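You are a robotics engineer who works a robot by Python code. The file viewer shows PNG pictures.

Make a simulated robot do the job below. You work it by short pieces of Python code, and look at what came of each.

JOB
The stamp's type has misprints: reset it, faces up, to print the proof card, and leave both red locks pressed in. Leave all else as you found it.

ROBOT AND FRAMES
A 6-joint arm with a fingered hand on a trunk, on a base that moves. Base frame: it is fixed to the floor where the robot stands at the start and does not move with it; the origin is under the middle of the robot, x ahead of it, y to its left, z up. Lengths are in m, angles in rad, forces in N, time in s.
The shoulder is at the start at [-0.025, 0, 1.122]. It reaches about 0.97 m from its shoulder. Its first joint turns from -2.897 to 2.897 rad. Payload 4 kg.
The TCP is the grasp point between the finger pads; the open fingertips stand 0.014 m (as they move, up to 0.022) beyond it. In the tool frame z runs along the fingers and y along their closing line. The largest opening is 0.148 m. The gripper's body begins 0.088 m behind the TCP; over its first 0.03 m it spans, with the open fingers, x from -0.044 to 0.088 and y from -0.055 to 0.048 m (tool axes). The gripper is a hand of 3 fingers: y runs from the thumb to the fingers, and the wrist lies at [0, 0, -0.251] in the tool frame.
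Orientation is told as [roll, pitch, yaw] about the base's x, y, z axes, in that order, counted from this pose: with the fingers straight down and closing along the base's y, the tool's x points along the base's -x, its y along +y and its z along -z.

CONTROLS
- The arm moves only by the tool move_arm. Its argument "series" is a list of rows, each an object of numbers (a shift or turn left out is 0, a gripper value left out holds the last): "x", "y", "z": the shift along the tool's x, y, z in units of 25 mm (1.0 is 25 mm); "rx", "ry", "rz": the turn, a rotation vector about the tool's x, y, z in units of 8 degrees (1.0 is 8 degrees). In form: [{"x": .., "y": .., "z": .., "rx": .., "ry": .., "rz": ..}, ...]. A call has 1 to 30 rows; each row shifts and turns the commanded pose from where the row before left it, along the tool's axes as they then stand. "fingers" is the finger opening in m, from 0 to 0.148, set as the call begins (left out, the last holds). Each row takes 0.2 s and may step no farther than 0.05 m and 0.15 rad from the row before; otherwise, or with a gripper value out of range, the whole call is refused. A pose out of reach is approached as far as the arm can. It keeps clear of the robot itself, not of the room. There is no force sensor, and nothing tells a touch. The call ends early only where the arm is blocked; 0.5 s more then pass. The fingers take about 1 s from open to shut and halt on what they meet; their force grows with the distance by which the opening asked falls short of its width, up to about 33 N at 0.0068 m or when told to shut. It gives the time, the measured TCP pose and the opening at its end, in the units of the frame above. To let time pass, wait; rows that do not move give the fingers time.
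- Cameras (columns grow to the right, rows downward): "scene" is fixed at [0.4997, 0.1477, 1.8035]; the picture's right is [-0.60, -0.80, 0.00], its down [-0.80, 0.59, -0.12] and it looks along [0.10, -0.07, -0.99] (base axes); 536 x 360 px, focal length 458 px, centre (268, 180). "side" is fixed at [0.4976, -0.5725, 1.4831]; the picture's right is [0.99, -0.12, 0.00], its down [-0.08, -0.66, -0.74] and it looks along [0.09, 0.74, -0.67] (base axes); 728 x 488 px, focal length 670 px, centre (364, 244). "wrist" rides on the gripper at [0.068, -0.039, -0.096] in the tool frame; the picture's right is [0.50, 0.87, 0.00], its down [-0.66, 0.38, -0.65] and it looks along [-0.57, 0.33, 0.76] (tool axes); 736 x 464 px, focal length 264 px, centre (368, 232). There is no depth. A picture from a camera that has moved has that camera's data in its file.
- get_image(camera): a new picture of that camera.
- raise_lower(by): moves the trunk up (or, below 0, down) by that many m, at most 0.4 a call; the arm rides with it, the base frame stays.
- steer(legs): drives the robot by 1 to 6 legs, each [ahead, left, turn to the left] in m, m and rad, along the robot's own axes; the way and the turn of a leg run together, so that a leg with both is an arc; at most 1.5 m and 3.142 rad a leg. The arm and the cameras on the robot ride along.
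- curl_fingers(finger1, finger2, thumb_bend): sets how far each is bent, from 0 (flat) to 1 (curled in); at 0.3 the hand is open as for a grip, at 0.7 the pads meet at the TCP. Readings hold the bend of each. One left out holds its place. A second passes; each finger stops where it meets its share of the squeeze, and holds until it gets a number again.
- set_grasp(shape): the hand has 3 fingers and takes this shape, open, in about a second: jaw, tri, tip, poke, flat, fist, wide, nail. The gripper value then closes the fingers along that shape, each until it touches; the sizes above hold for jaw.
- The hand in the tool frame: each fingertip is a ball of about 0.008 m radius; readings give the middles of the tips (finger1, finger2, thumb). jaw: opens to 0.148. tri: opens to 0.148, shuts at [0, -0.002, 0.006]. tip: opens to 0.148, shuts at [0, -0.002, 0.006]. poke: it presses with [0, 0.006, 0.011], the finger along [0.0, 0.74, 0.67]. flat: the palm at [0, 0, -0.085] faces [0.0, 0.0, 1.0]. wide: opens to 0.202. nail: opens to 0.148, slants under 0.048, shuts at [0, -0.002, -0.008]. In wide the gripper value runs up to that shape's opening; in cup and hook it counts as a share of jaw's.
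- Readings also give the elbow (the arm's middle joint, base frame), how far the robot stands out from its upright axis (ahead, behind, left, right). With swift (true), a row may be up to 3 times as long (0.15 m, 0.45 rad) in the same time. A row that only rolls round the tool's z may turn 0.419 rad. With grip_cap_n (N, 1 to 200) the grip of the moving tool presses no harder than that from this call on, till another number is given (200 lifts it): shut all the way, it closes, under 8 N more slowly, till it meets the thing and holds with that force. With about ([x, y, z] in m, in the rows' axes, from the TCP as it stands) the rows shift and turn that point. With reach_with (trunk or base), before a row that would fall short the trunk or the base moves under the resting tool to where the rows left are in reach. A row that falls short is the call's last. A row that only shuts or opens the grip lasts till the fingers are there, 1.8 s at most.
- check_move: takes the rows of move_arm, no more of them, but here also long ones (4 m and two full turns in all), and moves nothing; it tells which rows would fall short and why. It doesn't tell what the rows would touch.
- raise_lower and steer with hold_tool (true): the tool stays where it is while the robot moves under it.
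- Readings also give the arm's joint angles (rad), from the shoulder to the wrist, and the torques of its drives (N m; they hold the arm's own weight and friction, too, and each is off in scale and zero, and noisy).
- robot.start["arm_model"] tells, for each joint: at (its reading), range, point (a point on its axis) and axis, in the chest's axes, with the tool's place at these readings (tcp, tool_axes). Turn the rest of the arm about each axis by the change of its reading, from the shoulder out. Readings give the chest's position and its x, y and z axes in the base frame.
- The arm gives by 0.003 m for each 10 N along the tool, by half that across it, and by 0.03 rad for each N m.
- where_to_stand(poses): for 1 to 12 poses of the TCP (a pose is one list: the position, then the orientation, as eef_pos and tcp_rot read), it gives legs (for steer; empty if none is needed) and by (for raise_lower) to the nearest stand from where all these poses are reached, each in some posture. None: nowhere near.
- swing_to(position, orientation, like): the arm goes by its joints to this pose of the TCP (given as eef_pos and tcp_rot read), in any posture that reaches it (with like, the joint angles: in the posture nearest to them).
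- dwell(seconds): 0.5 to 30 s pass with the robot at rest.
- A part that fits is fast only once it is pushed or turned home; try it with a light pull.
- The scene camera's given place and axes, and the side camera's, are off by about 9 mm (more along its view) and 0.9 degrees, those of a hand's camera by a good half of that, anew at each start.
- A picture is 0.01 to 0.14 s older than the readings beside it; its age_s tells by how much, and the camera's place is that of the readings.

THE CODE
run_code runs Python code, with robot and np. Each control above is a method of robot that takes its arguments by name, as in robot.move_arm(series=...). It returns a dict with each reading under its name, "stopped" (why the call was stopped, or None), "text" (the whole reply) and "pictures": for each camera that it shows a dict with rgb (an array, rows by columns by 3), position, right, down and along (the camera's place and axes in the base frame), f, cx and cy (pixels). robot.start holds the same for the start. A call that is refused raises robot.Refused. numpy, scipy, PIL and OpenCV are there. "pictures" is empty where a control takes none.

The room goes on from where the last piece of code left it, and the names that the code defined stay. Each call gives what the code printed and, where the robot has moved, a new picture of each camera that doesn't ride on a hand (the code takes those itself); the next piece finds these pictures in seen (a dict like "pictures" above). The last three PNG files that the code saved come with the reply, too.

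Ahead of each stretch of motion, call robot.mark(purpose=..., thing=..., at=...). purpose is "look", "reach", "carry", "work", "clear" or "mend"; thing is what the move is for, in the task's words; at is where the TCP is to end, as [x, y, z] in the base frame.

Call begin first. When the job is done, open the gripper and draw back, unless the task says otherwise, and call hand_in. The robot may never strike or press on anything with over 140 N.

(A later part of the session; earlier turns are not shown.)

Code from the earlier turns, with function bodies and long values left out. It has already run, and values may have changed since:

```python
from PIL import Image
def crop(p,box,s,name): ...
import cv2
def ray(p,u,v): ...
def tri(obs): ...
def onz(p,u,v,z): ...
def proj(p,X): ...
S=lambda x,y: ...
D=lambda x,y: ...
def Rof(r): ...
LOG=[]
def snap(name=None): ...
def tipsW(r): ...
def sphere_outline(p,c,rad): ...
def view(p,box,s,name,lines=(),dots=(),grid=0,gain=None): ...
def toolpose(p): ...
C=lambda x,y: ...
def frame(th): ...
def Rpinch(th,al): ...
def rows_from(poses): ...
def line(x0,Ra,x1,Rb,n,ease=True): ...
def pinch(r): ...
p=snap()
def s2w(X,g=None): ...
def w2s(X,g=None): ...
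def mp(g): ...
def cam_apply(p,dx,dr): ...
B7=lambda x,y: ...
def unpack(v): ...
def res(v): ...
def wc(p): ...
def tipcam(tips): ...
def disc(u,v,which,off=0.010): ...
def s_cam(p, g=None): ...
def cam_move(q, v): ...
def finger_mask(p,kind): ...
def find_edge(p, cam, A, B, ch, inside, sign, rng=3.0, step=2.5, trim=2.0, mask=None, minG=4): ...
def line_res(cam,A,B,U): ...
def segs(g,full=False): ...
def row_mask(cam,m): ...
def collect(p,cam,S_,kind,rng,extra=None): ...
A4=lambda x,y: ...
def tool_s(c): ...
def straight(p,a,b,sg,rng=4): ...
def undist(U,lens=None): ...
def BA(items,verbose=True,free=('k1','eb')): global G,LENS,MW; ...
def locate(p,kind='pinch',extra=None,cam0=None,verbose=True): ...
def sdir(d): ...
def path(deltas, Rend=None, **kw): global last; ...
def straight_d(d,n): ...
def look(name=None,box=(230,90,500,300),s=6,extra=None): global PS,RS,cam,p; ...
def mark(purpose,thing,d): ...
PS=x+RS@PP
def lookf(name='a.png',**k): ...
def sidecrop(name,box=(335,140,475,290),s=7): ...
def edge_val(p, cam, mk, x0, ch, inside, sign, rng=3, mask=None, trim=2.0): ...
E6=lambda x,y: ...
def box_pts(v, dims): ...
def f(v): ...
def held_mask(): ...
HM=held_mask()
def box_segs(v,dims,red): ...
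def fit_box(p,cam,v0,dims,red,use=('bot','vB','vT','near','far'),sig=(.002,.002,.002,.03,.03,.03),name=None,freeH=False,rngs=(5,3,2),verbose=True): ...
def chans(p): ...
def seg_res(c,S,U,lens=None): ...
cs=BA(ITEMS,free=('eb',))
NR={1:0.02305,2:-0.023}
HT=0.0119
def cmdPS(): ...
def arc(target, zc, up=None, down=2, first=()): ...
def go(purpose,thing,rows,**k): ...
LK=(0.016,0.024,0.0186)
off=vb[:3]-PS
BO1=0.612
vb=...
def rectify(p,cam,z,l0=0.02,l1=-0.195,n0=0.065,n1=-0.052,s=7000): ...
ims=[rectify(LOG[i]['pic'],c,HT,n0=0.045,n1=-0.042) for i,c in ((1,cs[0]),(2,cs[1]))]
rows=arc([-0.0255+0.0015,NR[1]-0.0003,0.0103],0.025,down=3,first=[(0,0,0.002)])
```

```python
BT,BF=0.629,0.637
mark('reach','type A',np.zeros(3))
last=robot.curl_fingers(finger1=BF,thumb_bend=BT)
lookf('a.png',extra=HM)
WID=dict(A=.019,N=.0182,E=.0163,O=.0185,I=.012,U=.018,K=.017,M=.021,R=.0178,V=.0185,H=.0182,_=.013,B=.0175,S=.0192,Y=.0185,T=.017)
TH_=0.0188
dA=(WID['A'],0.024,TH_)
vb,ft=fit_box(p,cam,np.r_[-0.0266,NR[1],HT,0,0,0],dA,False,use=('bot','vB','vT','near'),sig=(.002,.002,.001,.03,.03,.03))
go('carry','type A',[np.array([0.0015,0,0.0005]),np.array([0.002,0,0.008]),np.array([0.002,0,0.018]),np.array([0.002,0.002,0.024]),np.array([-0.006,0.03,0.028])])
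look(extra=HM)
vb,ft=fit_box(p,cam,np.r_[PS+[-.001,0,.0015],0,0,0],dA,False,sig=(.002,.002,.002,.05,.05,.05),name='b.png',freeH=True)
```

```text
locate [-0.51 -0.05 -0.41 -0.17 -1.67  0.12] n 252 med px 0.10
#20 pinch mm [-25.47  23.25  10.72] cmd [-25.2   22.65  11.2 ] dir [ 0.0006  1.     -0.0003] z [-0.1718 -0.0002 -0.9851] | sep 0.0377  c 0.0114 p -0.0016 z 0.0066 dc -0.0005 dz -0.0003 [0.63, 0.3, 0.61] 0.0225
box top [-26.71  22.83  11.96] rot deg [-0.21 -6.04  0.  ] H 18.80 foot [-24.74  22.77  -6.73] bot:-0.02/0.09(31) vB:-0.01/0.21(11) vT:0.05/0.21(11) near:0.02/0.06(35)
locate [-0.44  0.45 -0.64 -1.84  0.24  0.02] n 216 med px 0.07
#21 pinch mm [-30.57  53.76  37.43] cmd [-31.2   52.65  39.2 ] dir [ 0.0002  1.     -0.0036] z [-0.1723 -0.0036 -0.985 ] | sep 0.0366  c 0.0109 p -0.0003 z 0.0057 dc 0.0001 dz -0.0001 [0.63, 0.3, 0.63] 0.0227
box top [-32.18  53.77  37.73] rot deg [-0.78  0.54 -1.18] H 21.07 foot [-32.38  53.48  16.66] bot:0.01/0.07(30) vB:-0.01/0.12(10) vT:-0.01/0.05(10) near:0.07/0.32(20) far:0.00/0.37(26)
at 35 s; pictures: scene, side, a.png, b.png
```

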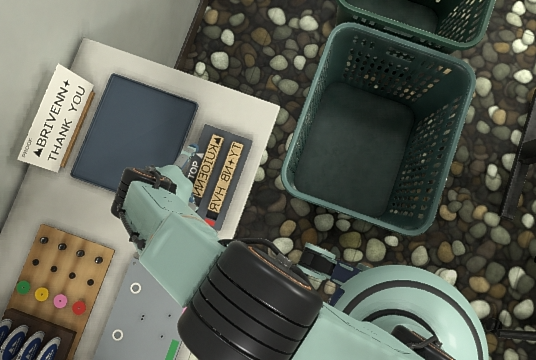

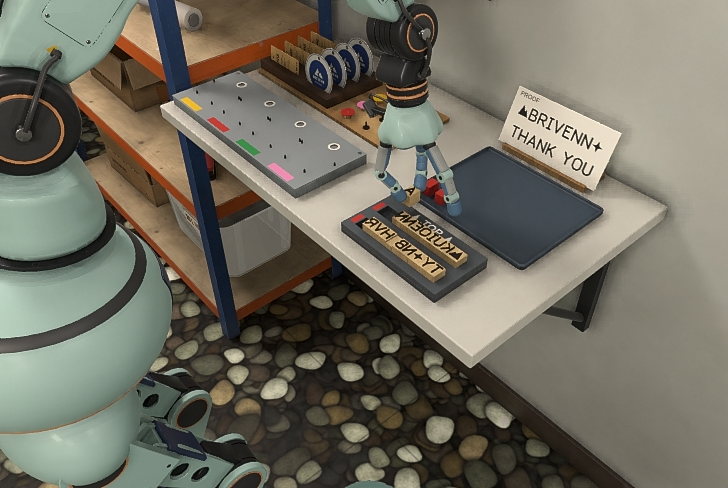

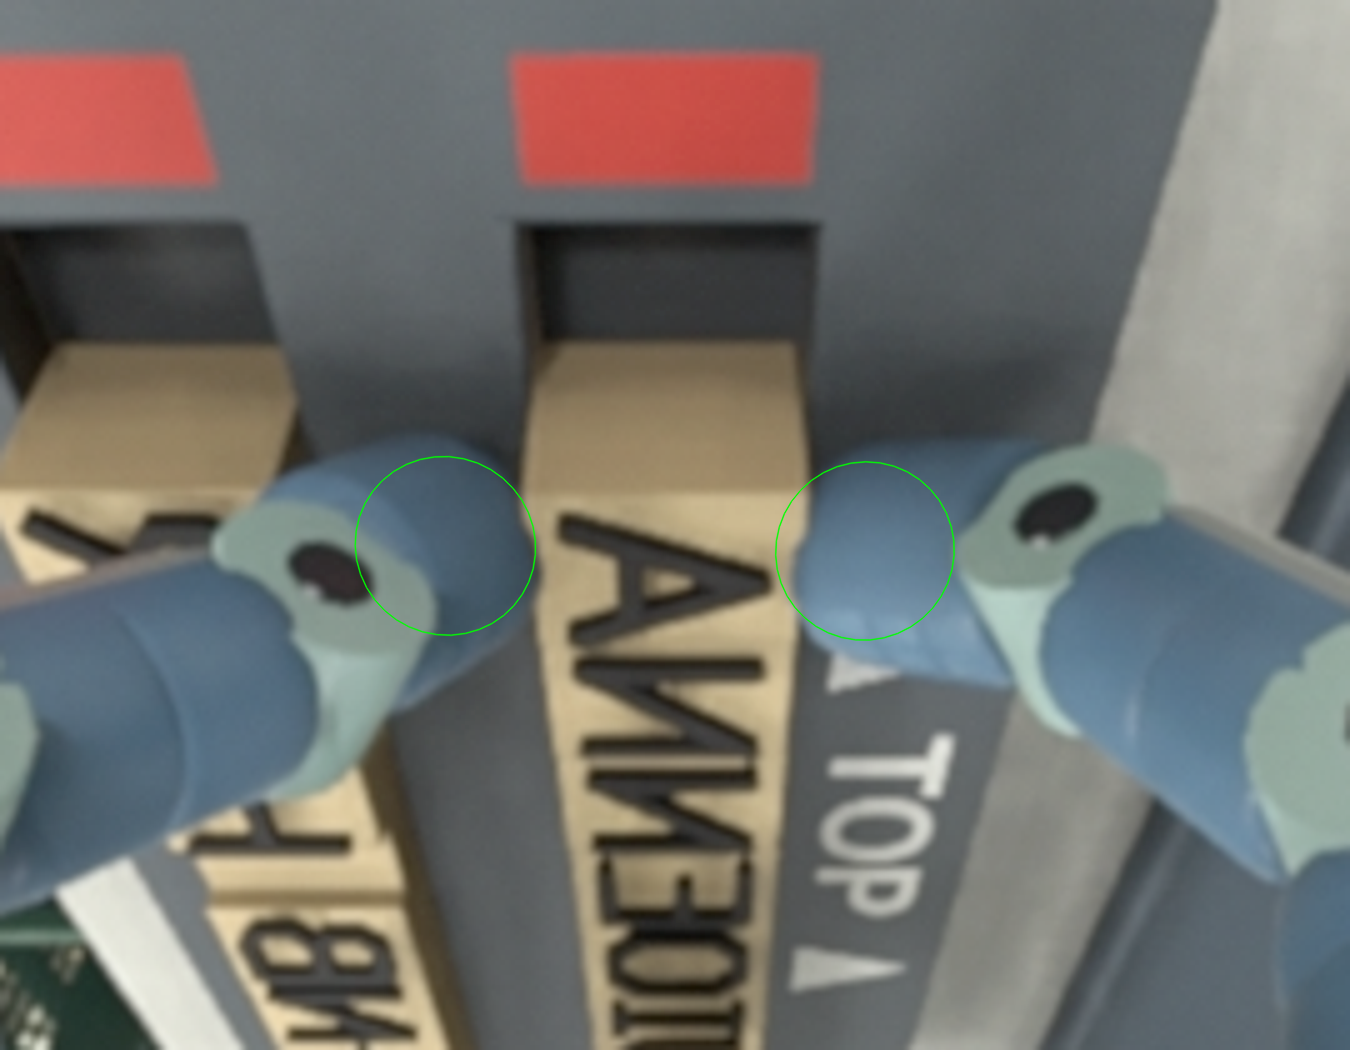

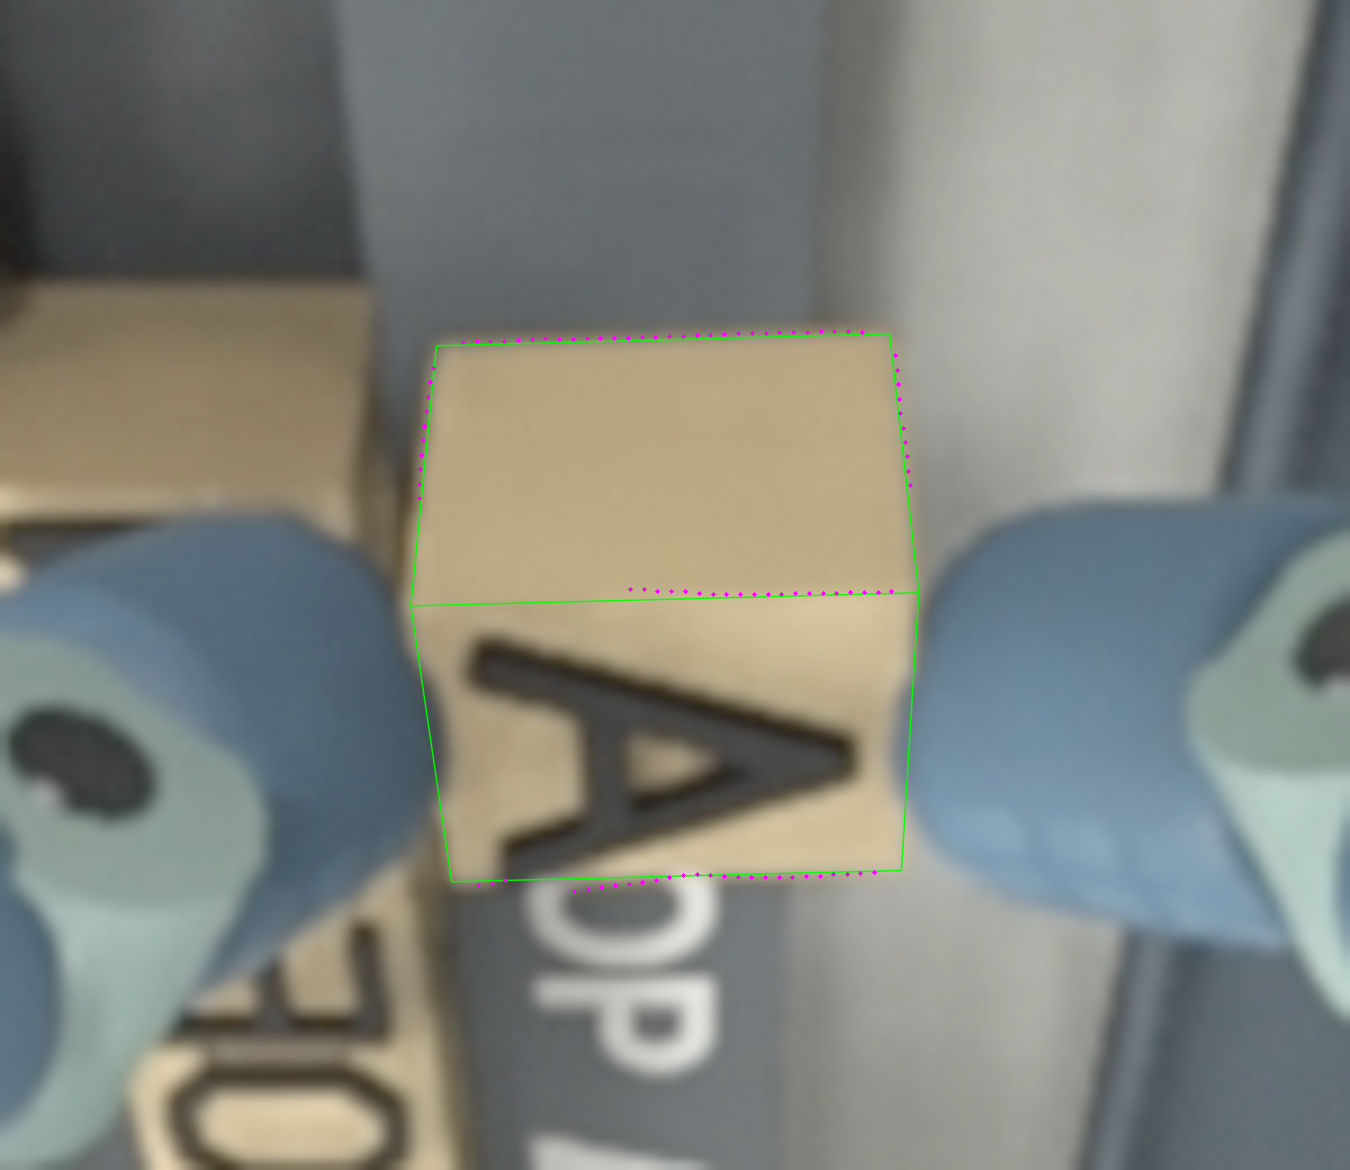

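```python
off=vb[:3]-PS;print(off)
ERR=np.array([0.0008,-0.0013,-0.0011])
rows=arc(np.array([-0.080,0.1225,0.0075])-off,0.036,down=3);print(np.round((np.array(rows)+cmdPS())*1000,1))
go('carry','type A',rows)
look(extra=HM);print('act-cmd',(PS-cmdPS())*1000)
dA=(0.019,0.024,0.021)
vb,ft=fit_box(p,cam,np.r_[PS+off,0,0,0],dA,False,sig=(.002,.002,.002,.05,.05,.05),name='a.png');print('off',(vb[:3]-PS)*1000)
sidecrop('b.png',box=(405,150,505,250),s=10)
```

```text
[-0.0016  0.      0.0003]
[[-38.2  63.1  42.8]
 [-55.2  88.2  45.1]
 [-72.2 113.4  42.8]
 [-79.2 123.8  40.7]
 [-79.2 123.8  27.6]
 [-79.2 123.8  13.8]
 [-79.2 123.8   8.3]]
locate [-0.81  0.3   0.25 -0.23  2.33  4.05] n 69 med px 0.13
#22 pinch mm [-79.04 122.89   7.34] cmd [-79.19 123.79   8.3 ] dir [-0.0034  1.     -0.0016] z [-0.1749 -0.0022 -0.9846] | sep 0.0366  c 0.0109 p -0.0003 z 0.0057 dc 0.0001 dz -0.0001 [0.63, 0.3, 0.63] 0.0223
act-cmd [ 0.1455 -0.9026 -0.9664]
box top [-80.36 122.92   8.2 ] rot deg [-0.12  0.49 -1.41] H 21.00 foot [-80.54 122.88 -12.8 ] bot:-0.06/0.16(30) vB:0.10/0.07(10) vT:0.10/0.11(10) near:0.01/0.34(34) far:-0.01/0.28(29)
off [-1.3215  0.0301  0.8625]
at 37 s; pictures: scene, side, a.png, b.png
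```

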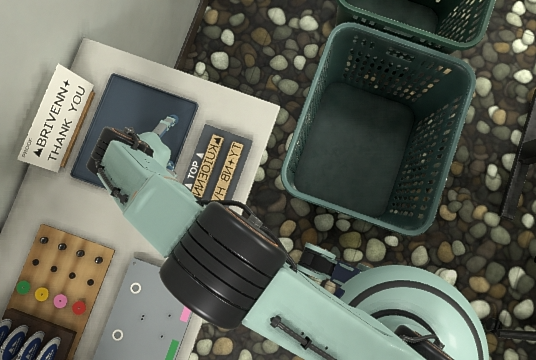

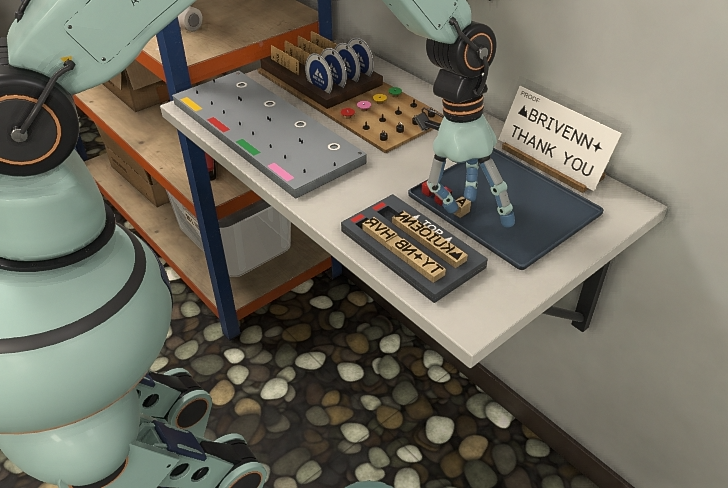

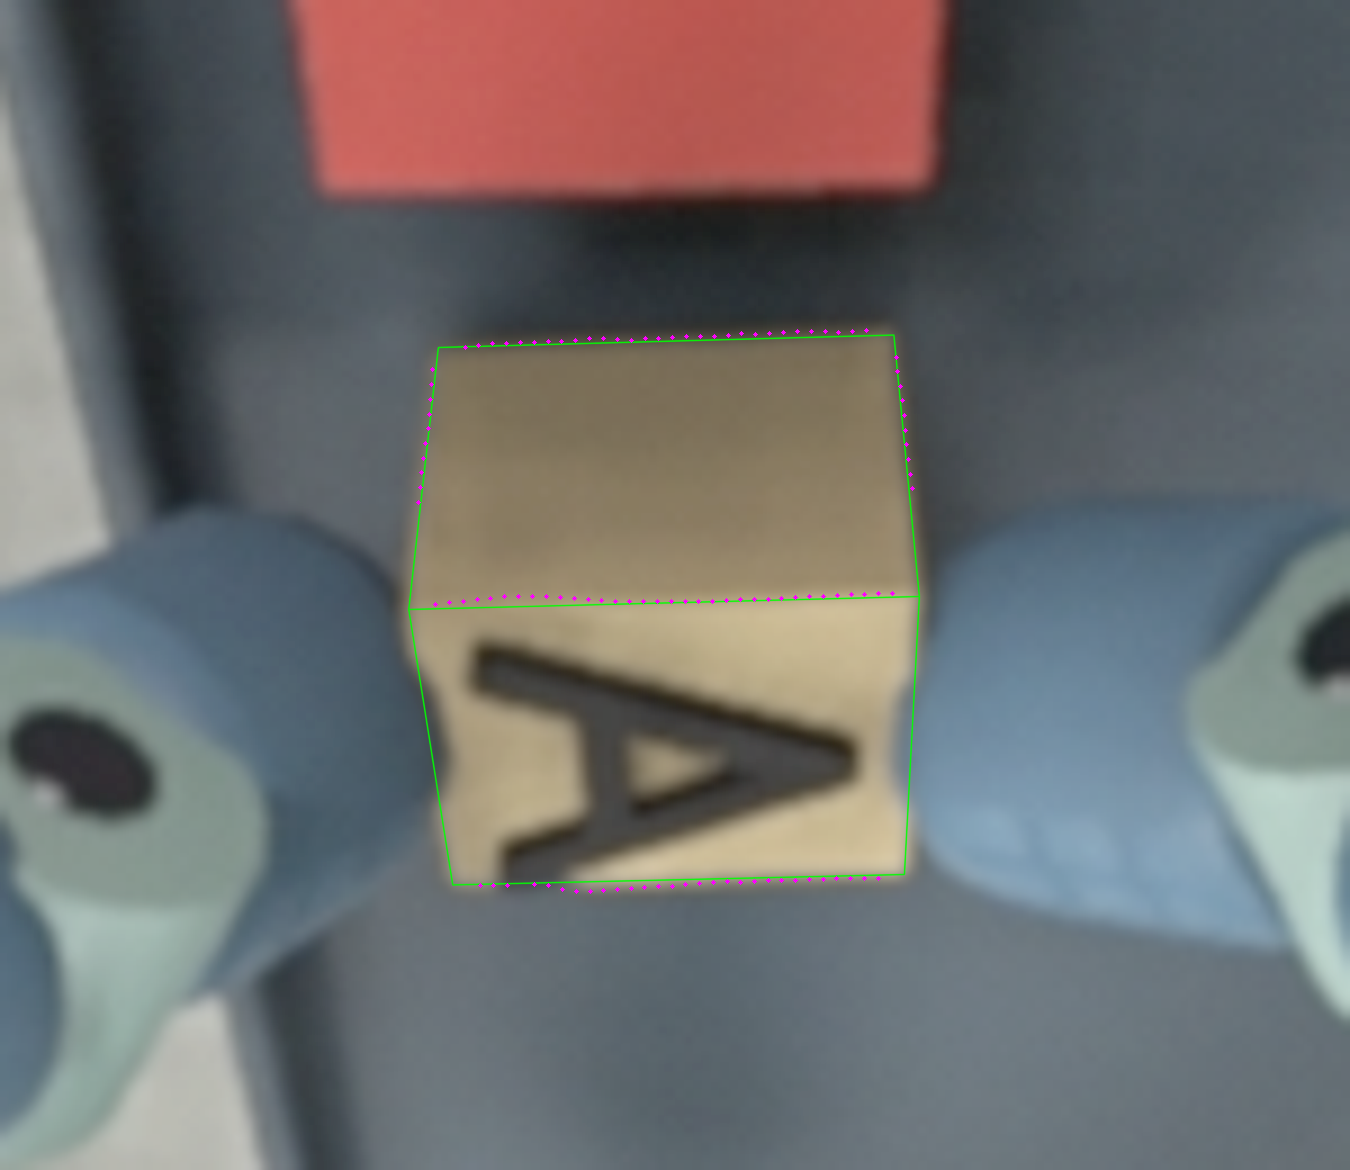

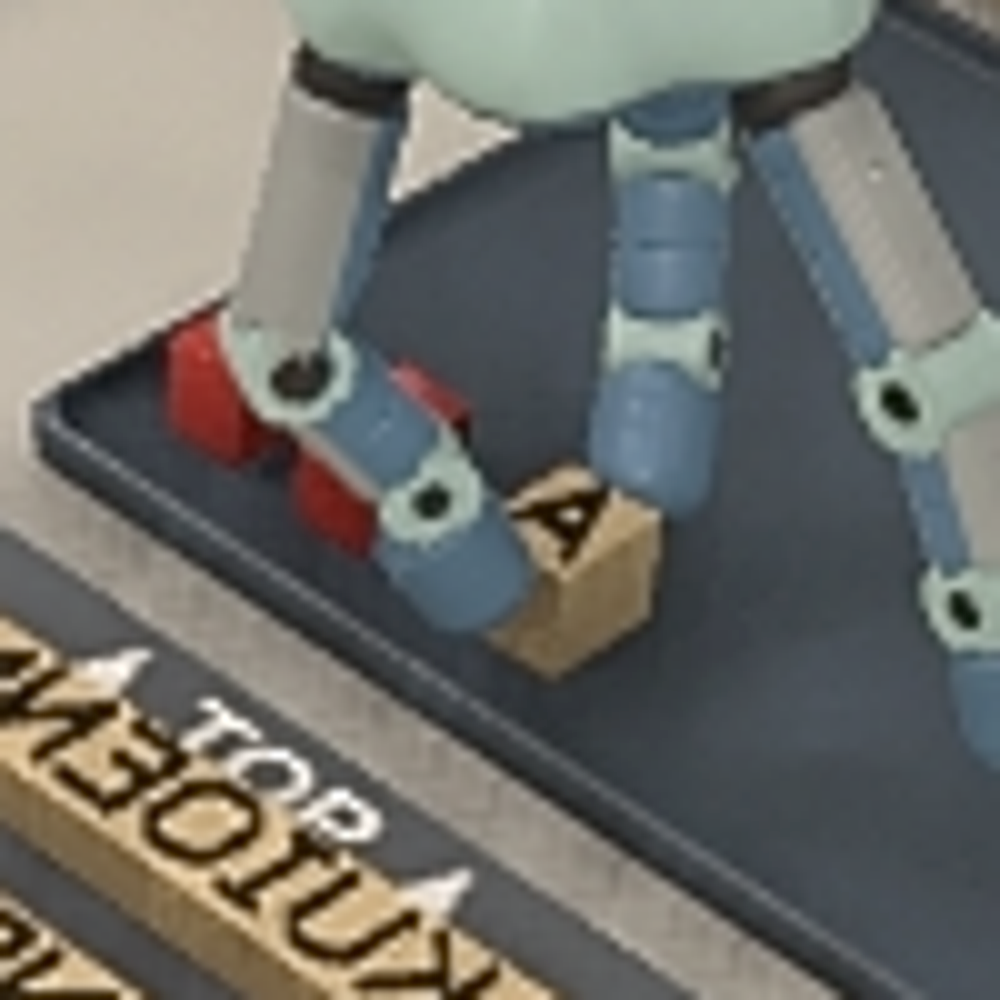

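```python
OF,OT=0.609,0.607
def release(thing):
    global last
    mark('clear',thing,np.zeros(3));last=robot.curl_fingers(finger1=OF,thumb_bend=OT)
def grip(thing):
    global last
    mark('reach',thing,np.zeros(3));last=robot.curl_fingers(finger1=BF,thumb_bend=BT)
release('type A')
look(extra=HM)
vb,ft=fit_box(p,cam,np.r_[vb[:3],0,0,vb[5]],dA,False,use=('bot','vB','vT','near','far','tB','tT'),sig=(.003,.003,.003,.003,.003,.05),name='a.png',freeH=True);print('off',(vb[:3]-PS)*1000)
TRAY=vb.copy();TRAYPS=PS.copy();TRAYcmd=cmdPS()
Image.fromarray(p['rgb']).resize((1472,928),Image.LANCZOS).save('c.png')
```

```text
locate [-0.9   0.32  0.27 -0.17  1.79  3.74] n 69 med px 0.15
#23 pinch mm [-79.01 122.88   7.3 ] cmd [-79.19 123.79   8.3 ] dir [-0.0033  1.     -0.0011] z [-0.1742 -0.0016 -0.9847] | sep 0.0470  c 0.0134 p -0.0002 z 0.0058 dc 0.0001 dz -0.0002 [0.6, 0.3, 0.6] 0.0316
box top [-79.5  122.47   8.46] rot deg [-0.11  0.19 -1.56] H 21.00 foot [-79.57 122.43 -12.53] bot:-0.00/0.11(31) vB:0.14/0.10(10) vT:0.24/0.11(10) near:-0.01/0.11(35) far:0.00/0.23(30) tB:-0.09/0.12(17) tT:-0.11/0.06(17)
off [-0.4864 -0.4111  1.1588]
at 38 s; pictures: scene, side, a.png, c.png
```

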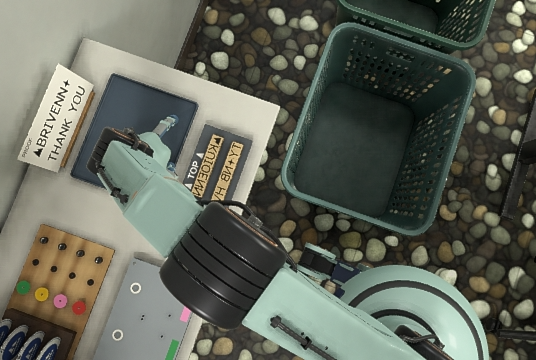

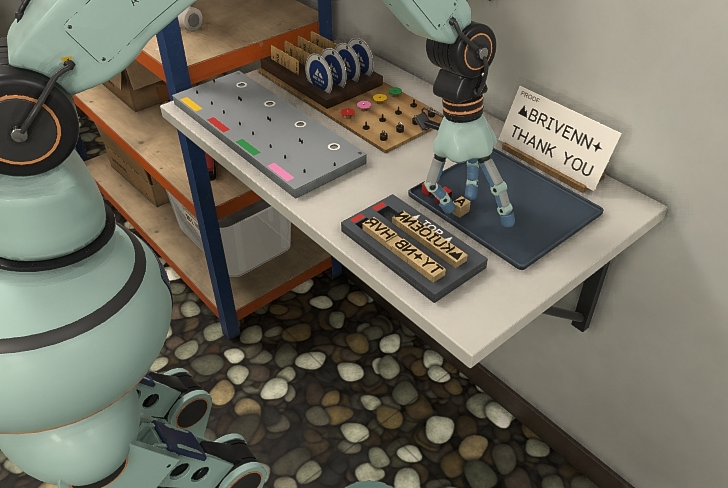

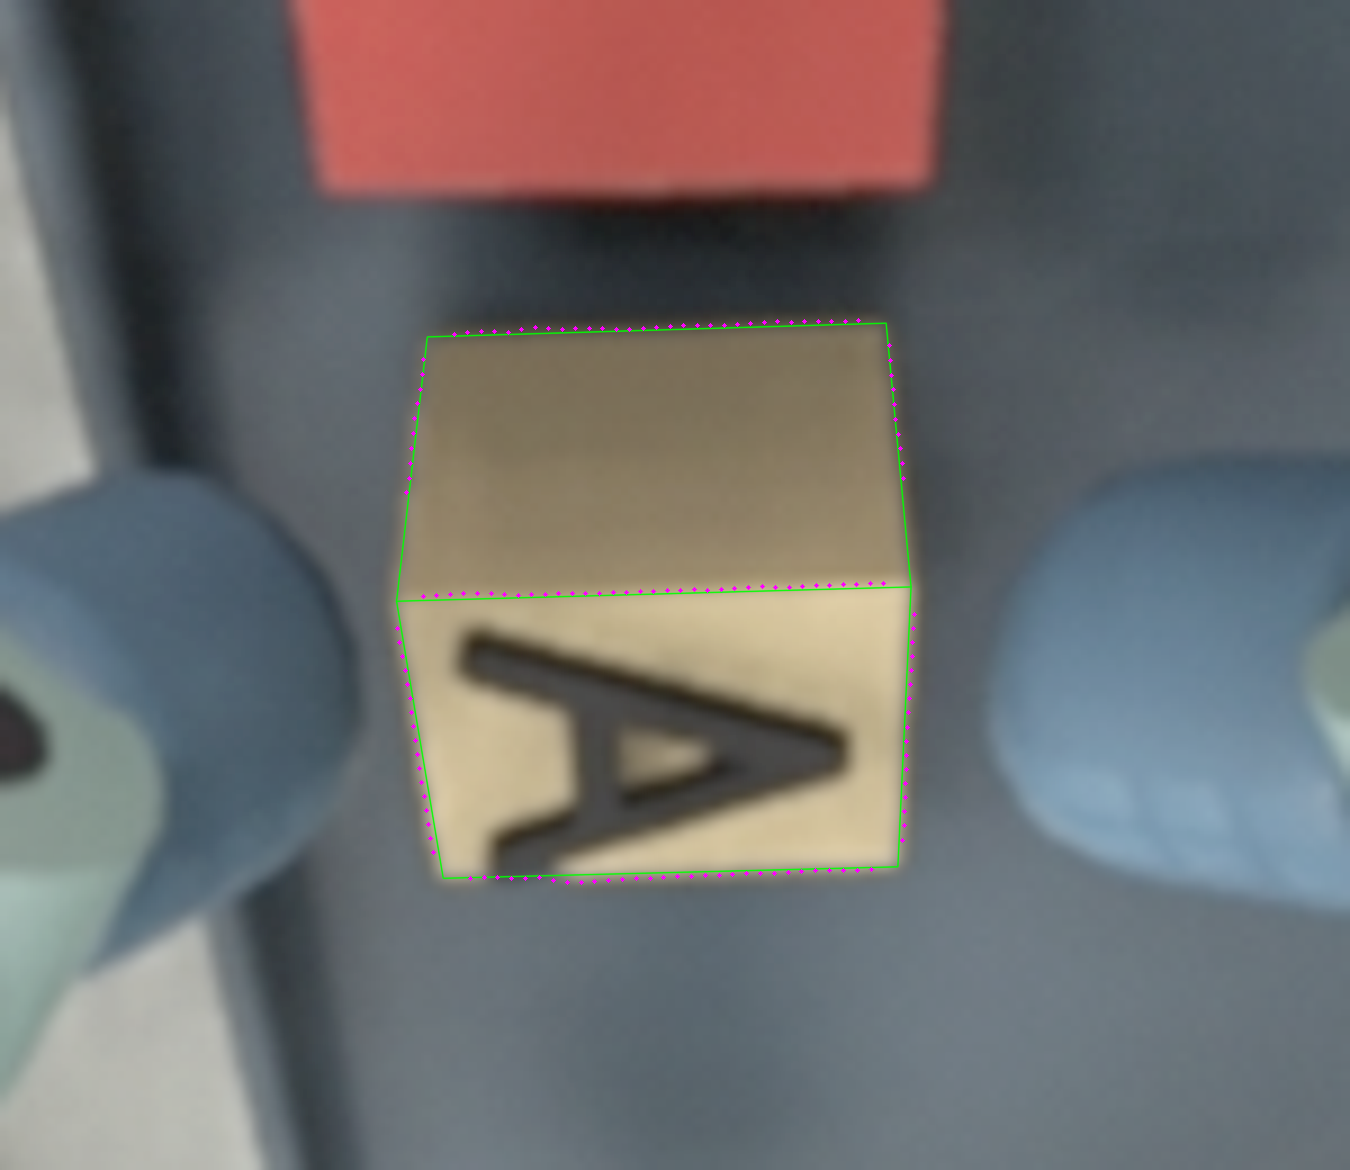

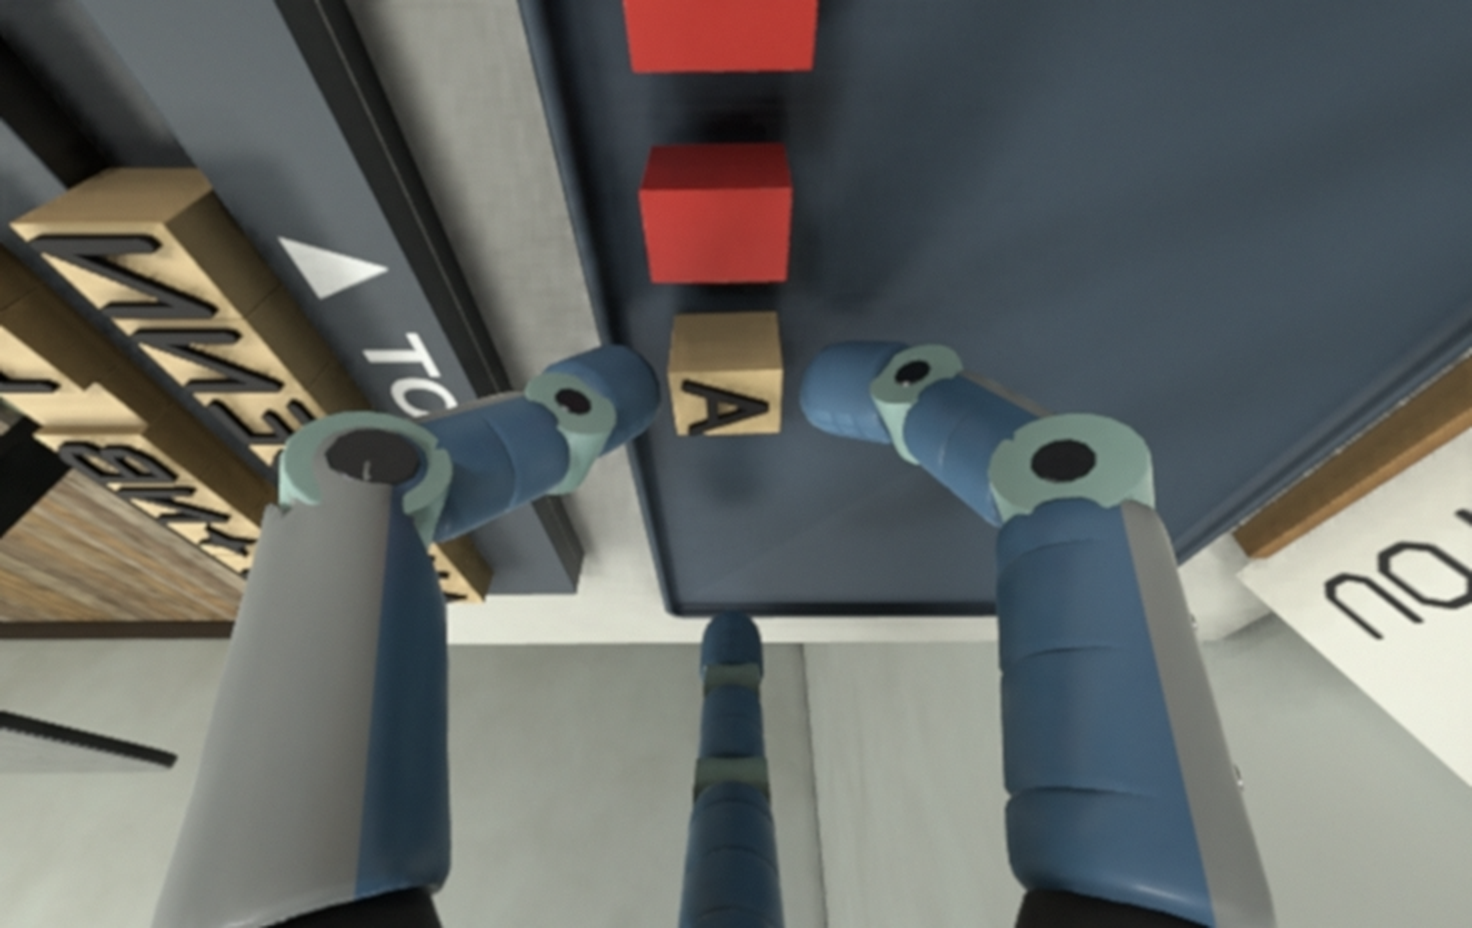

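```python
ERR=np.array([0.0003,0.0004,-0.0006])
rows=arc([-0.1289+0.0012,NR[2]-0.0008,0.0108],0.026,down=3);print(np.round((np.array(rows)+cmdPS())*1000,1))
go('reach','type star',rows)
lookf();print('act-cmd',(PS-cmdPS())*1000)
Image.fromarray(rectify(p,cam,HT,n0=0.045,n1=-0.042)).save('b.png')
sidecrop('c.png',box=(370,190,490,300),s=9)
```

```text
[[ -79.2  123.8   16.5]
 [ -79.2  123.8   26.6]
 [ -81.6  116.5   30.1]
 [ -88.4   95.9   32.9]
 [ -98.2   66.3   34.4]
 [-109.    33.3   34.4]
 [-118.8    3.7   32.9]
 [-125.6  -16.9   30.2]
 [-128.   -24.2   30.2]
 [-128.   -24.2   22.6]
 [-128.   -24.2   14.6]
 [-128.   -24.2   11.4]]
locate [ 0.83 -0.16 -0.06 -0.13  0.52 -0.97] n 143 med px 0.04
#24 pinch mm [-126.26  -24.76   11.06] cmd [-128.   -24.2   11.4] dir [0.0001 1.     0.0002] z [-0.1729  0.0002 -0.9849] | sep 0.0470  c 0.0134 p -0.0002 z 0.0058 dc 0.0001 dz -0.0002 [0.6, 0.3, 0.6] 0.0314
act-cmd [ 1.7429 -0.5624 -0.339 ]
at 41 s; pictures: scene, side, a.png, b.png, c.png
```

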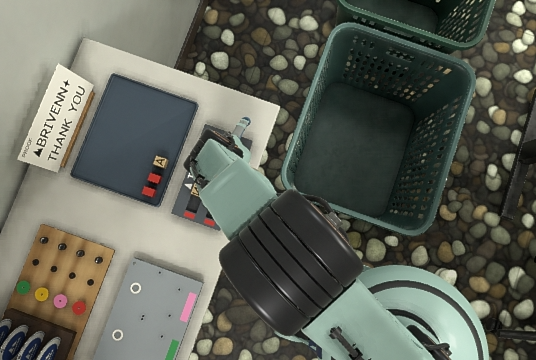

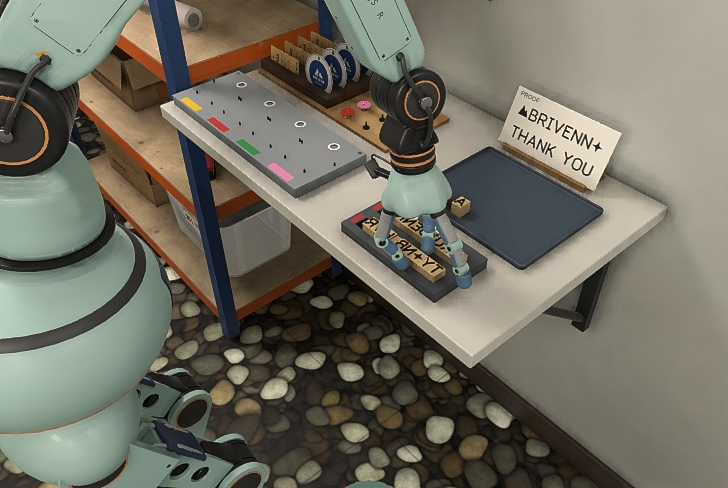

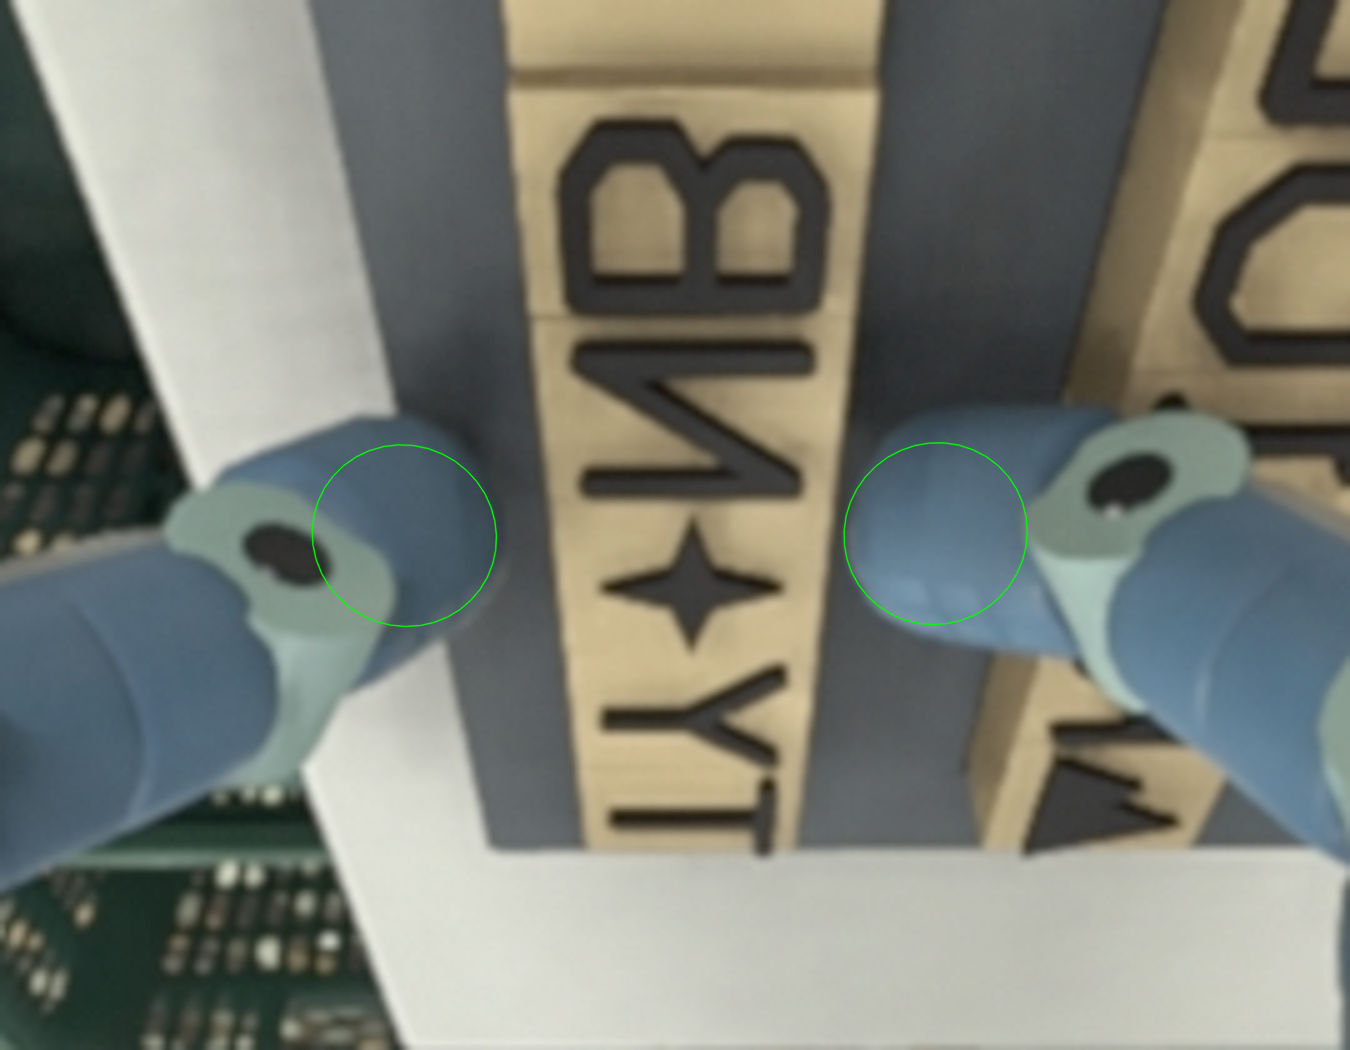

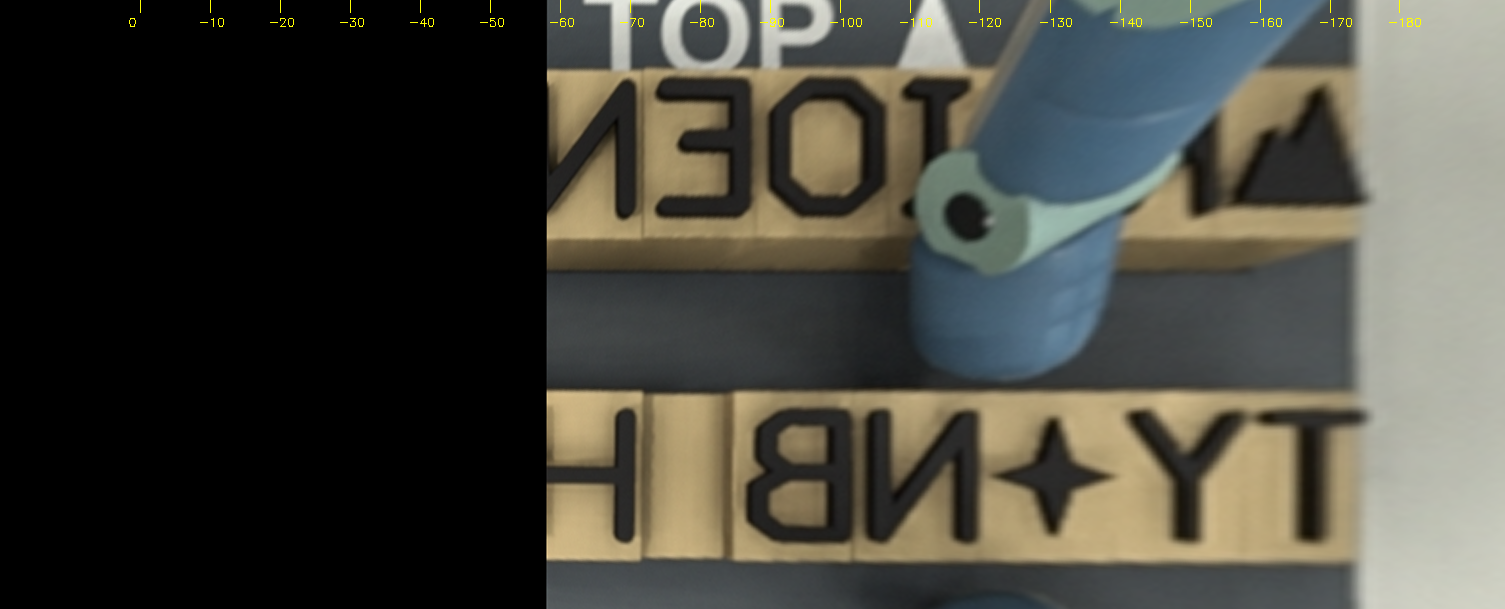

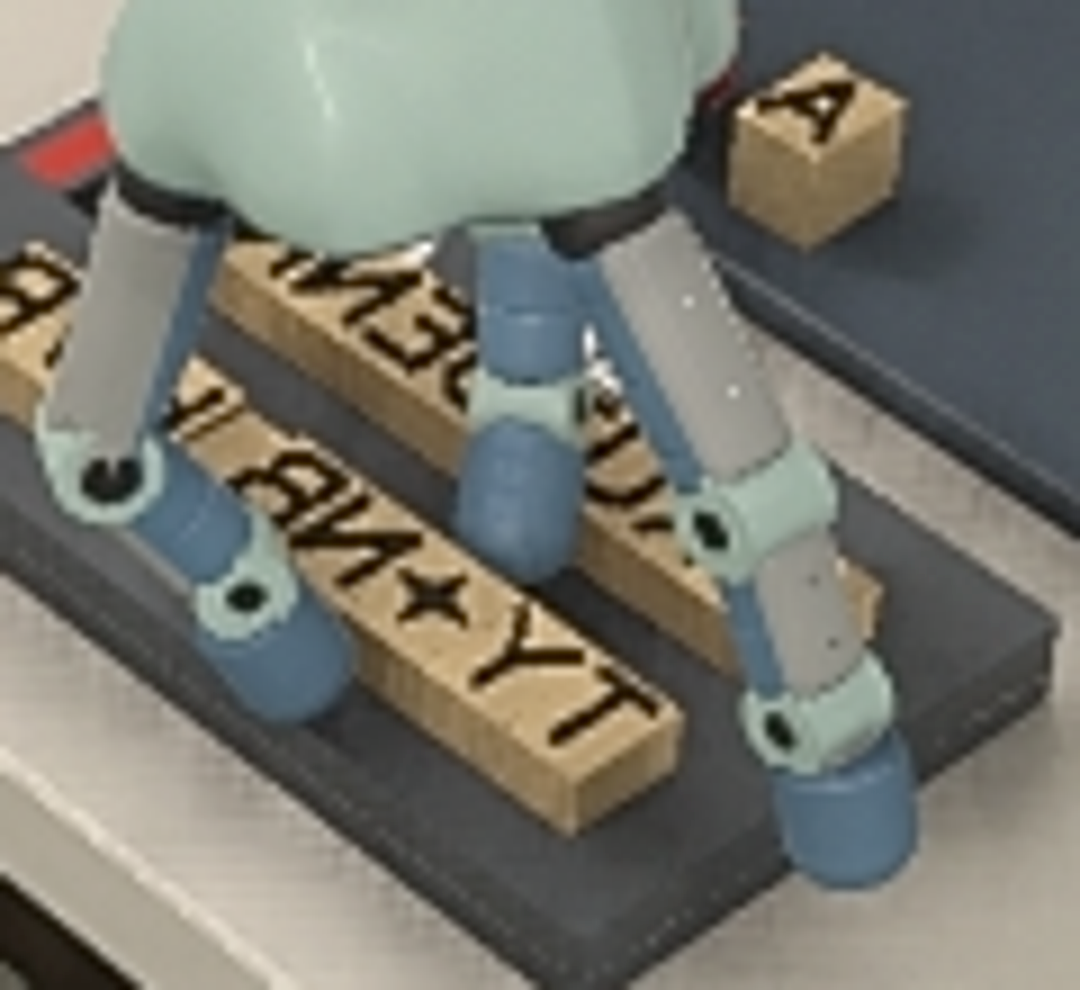

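```python
go('reach','type star',[np.array([-0.0018,0.0012,-0.0005])])
grip('type star')
lookf('a.png',extra=HM)
go('carry','type star',[np.array([0.002,0,0.0003]),np.array([0.0037,0,0.0005]),np.array([0.0022,0,0.003]),np.array([0.0022,0,0.012]),np.array([0.0022,0,0.025]),np.array([0.012,0.012,0.029]),np.array([0.03,0.023,0.030])])
look(extra=HM)
dS=(0.019,0.024,0.021)
vb,ft=fit_box(p,cam,np.r_[PS+[-.0015,0,.001],0,0,0],dS,False,sig=(.002,.002,.001,.05,.05,.05),name='b.png');print('off',(vb[:3]-PS)*1000)
Image.fromarray(rectify(p,cam,HT,n0=0.045,n1=-0.042)).save('c.png')
```

```text
locate [-0.64 -0.28  0.18 -0.52 -0.44  0.21] n 143 med px 0.06
#25 pinch mm [-128.24  -24.17   10.07] cmd [-129.8  -23.    10.9] dir [ 0.0003  1.     -0.0013] z [-0.1725 -0.0013 -0.985 ] | sep 0.0384  c 0.0116 p -0.0002 z 0.0062 dc 0.0016 dz -0.0016 [0.62, 0.3, 0.63] 0.0235
locate [-0.37  0.34  0.56 -0.95 -0.28 -0.9 ] n 146 med px 0.08
#26 pinch mm [-97.93  -2.2   39.84] cmd [-99.8  -0.   40.9] dir [ 0.0012  1.     -0.0018] z [-0.1736 -0.0016 -0.9848] | sep 0.0381  c 0.0119 p -0.0003 z 0.0066 dc 0.0021 dz -0.0008 [0.62, 0.3, 0.63] 0.0234
box top [-99.03  -1.99  41.46] rot deg [ 2.16  1.45 -1.35] H 21.00 foot [-99.55  -1.19  20.49] bot:0.01/0.14(30) vB:0.01/0.19(10) vT:-0.02/0.18(9) near:0.03/0.15(27) far:0.01/0.30(28)
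off [-1.0961  0.2051  1.6275]
at 44 s; pictures: scene, side, a.png, b.png, c.png
```

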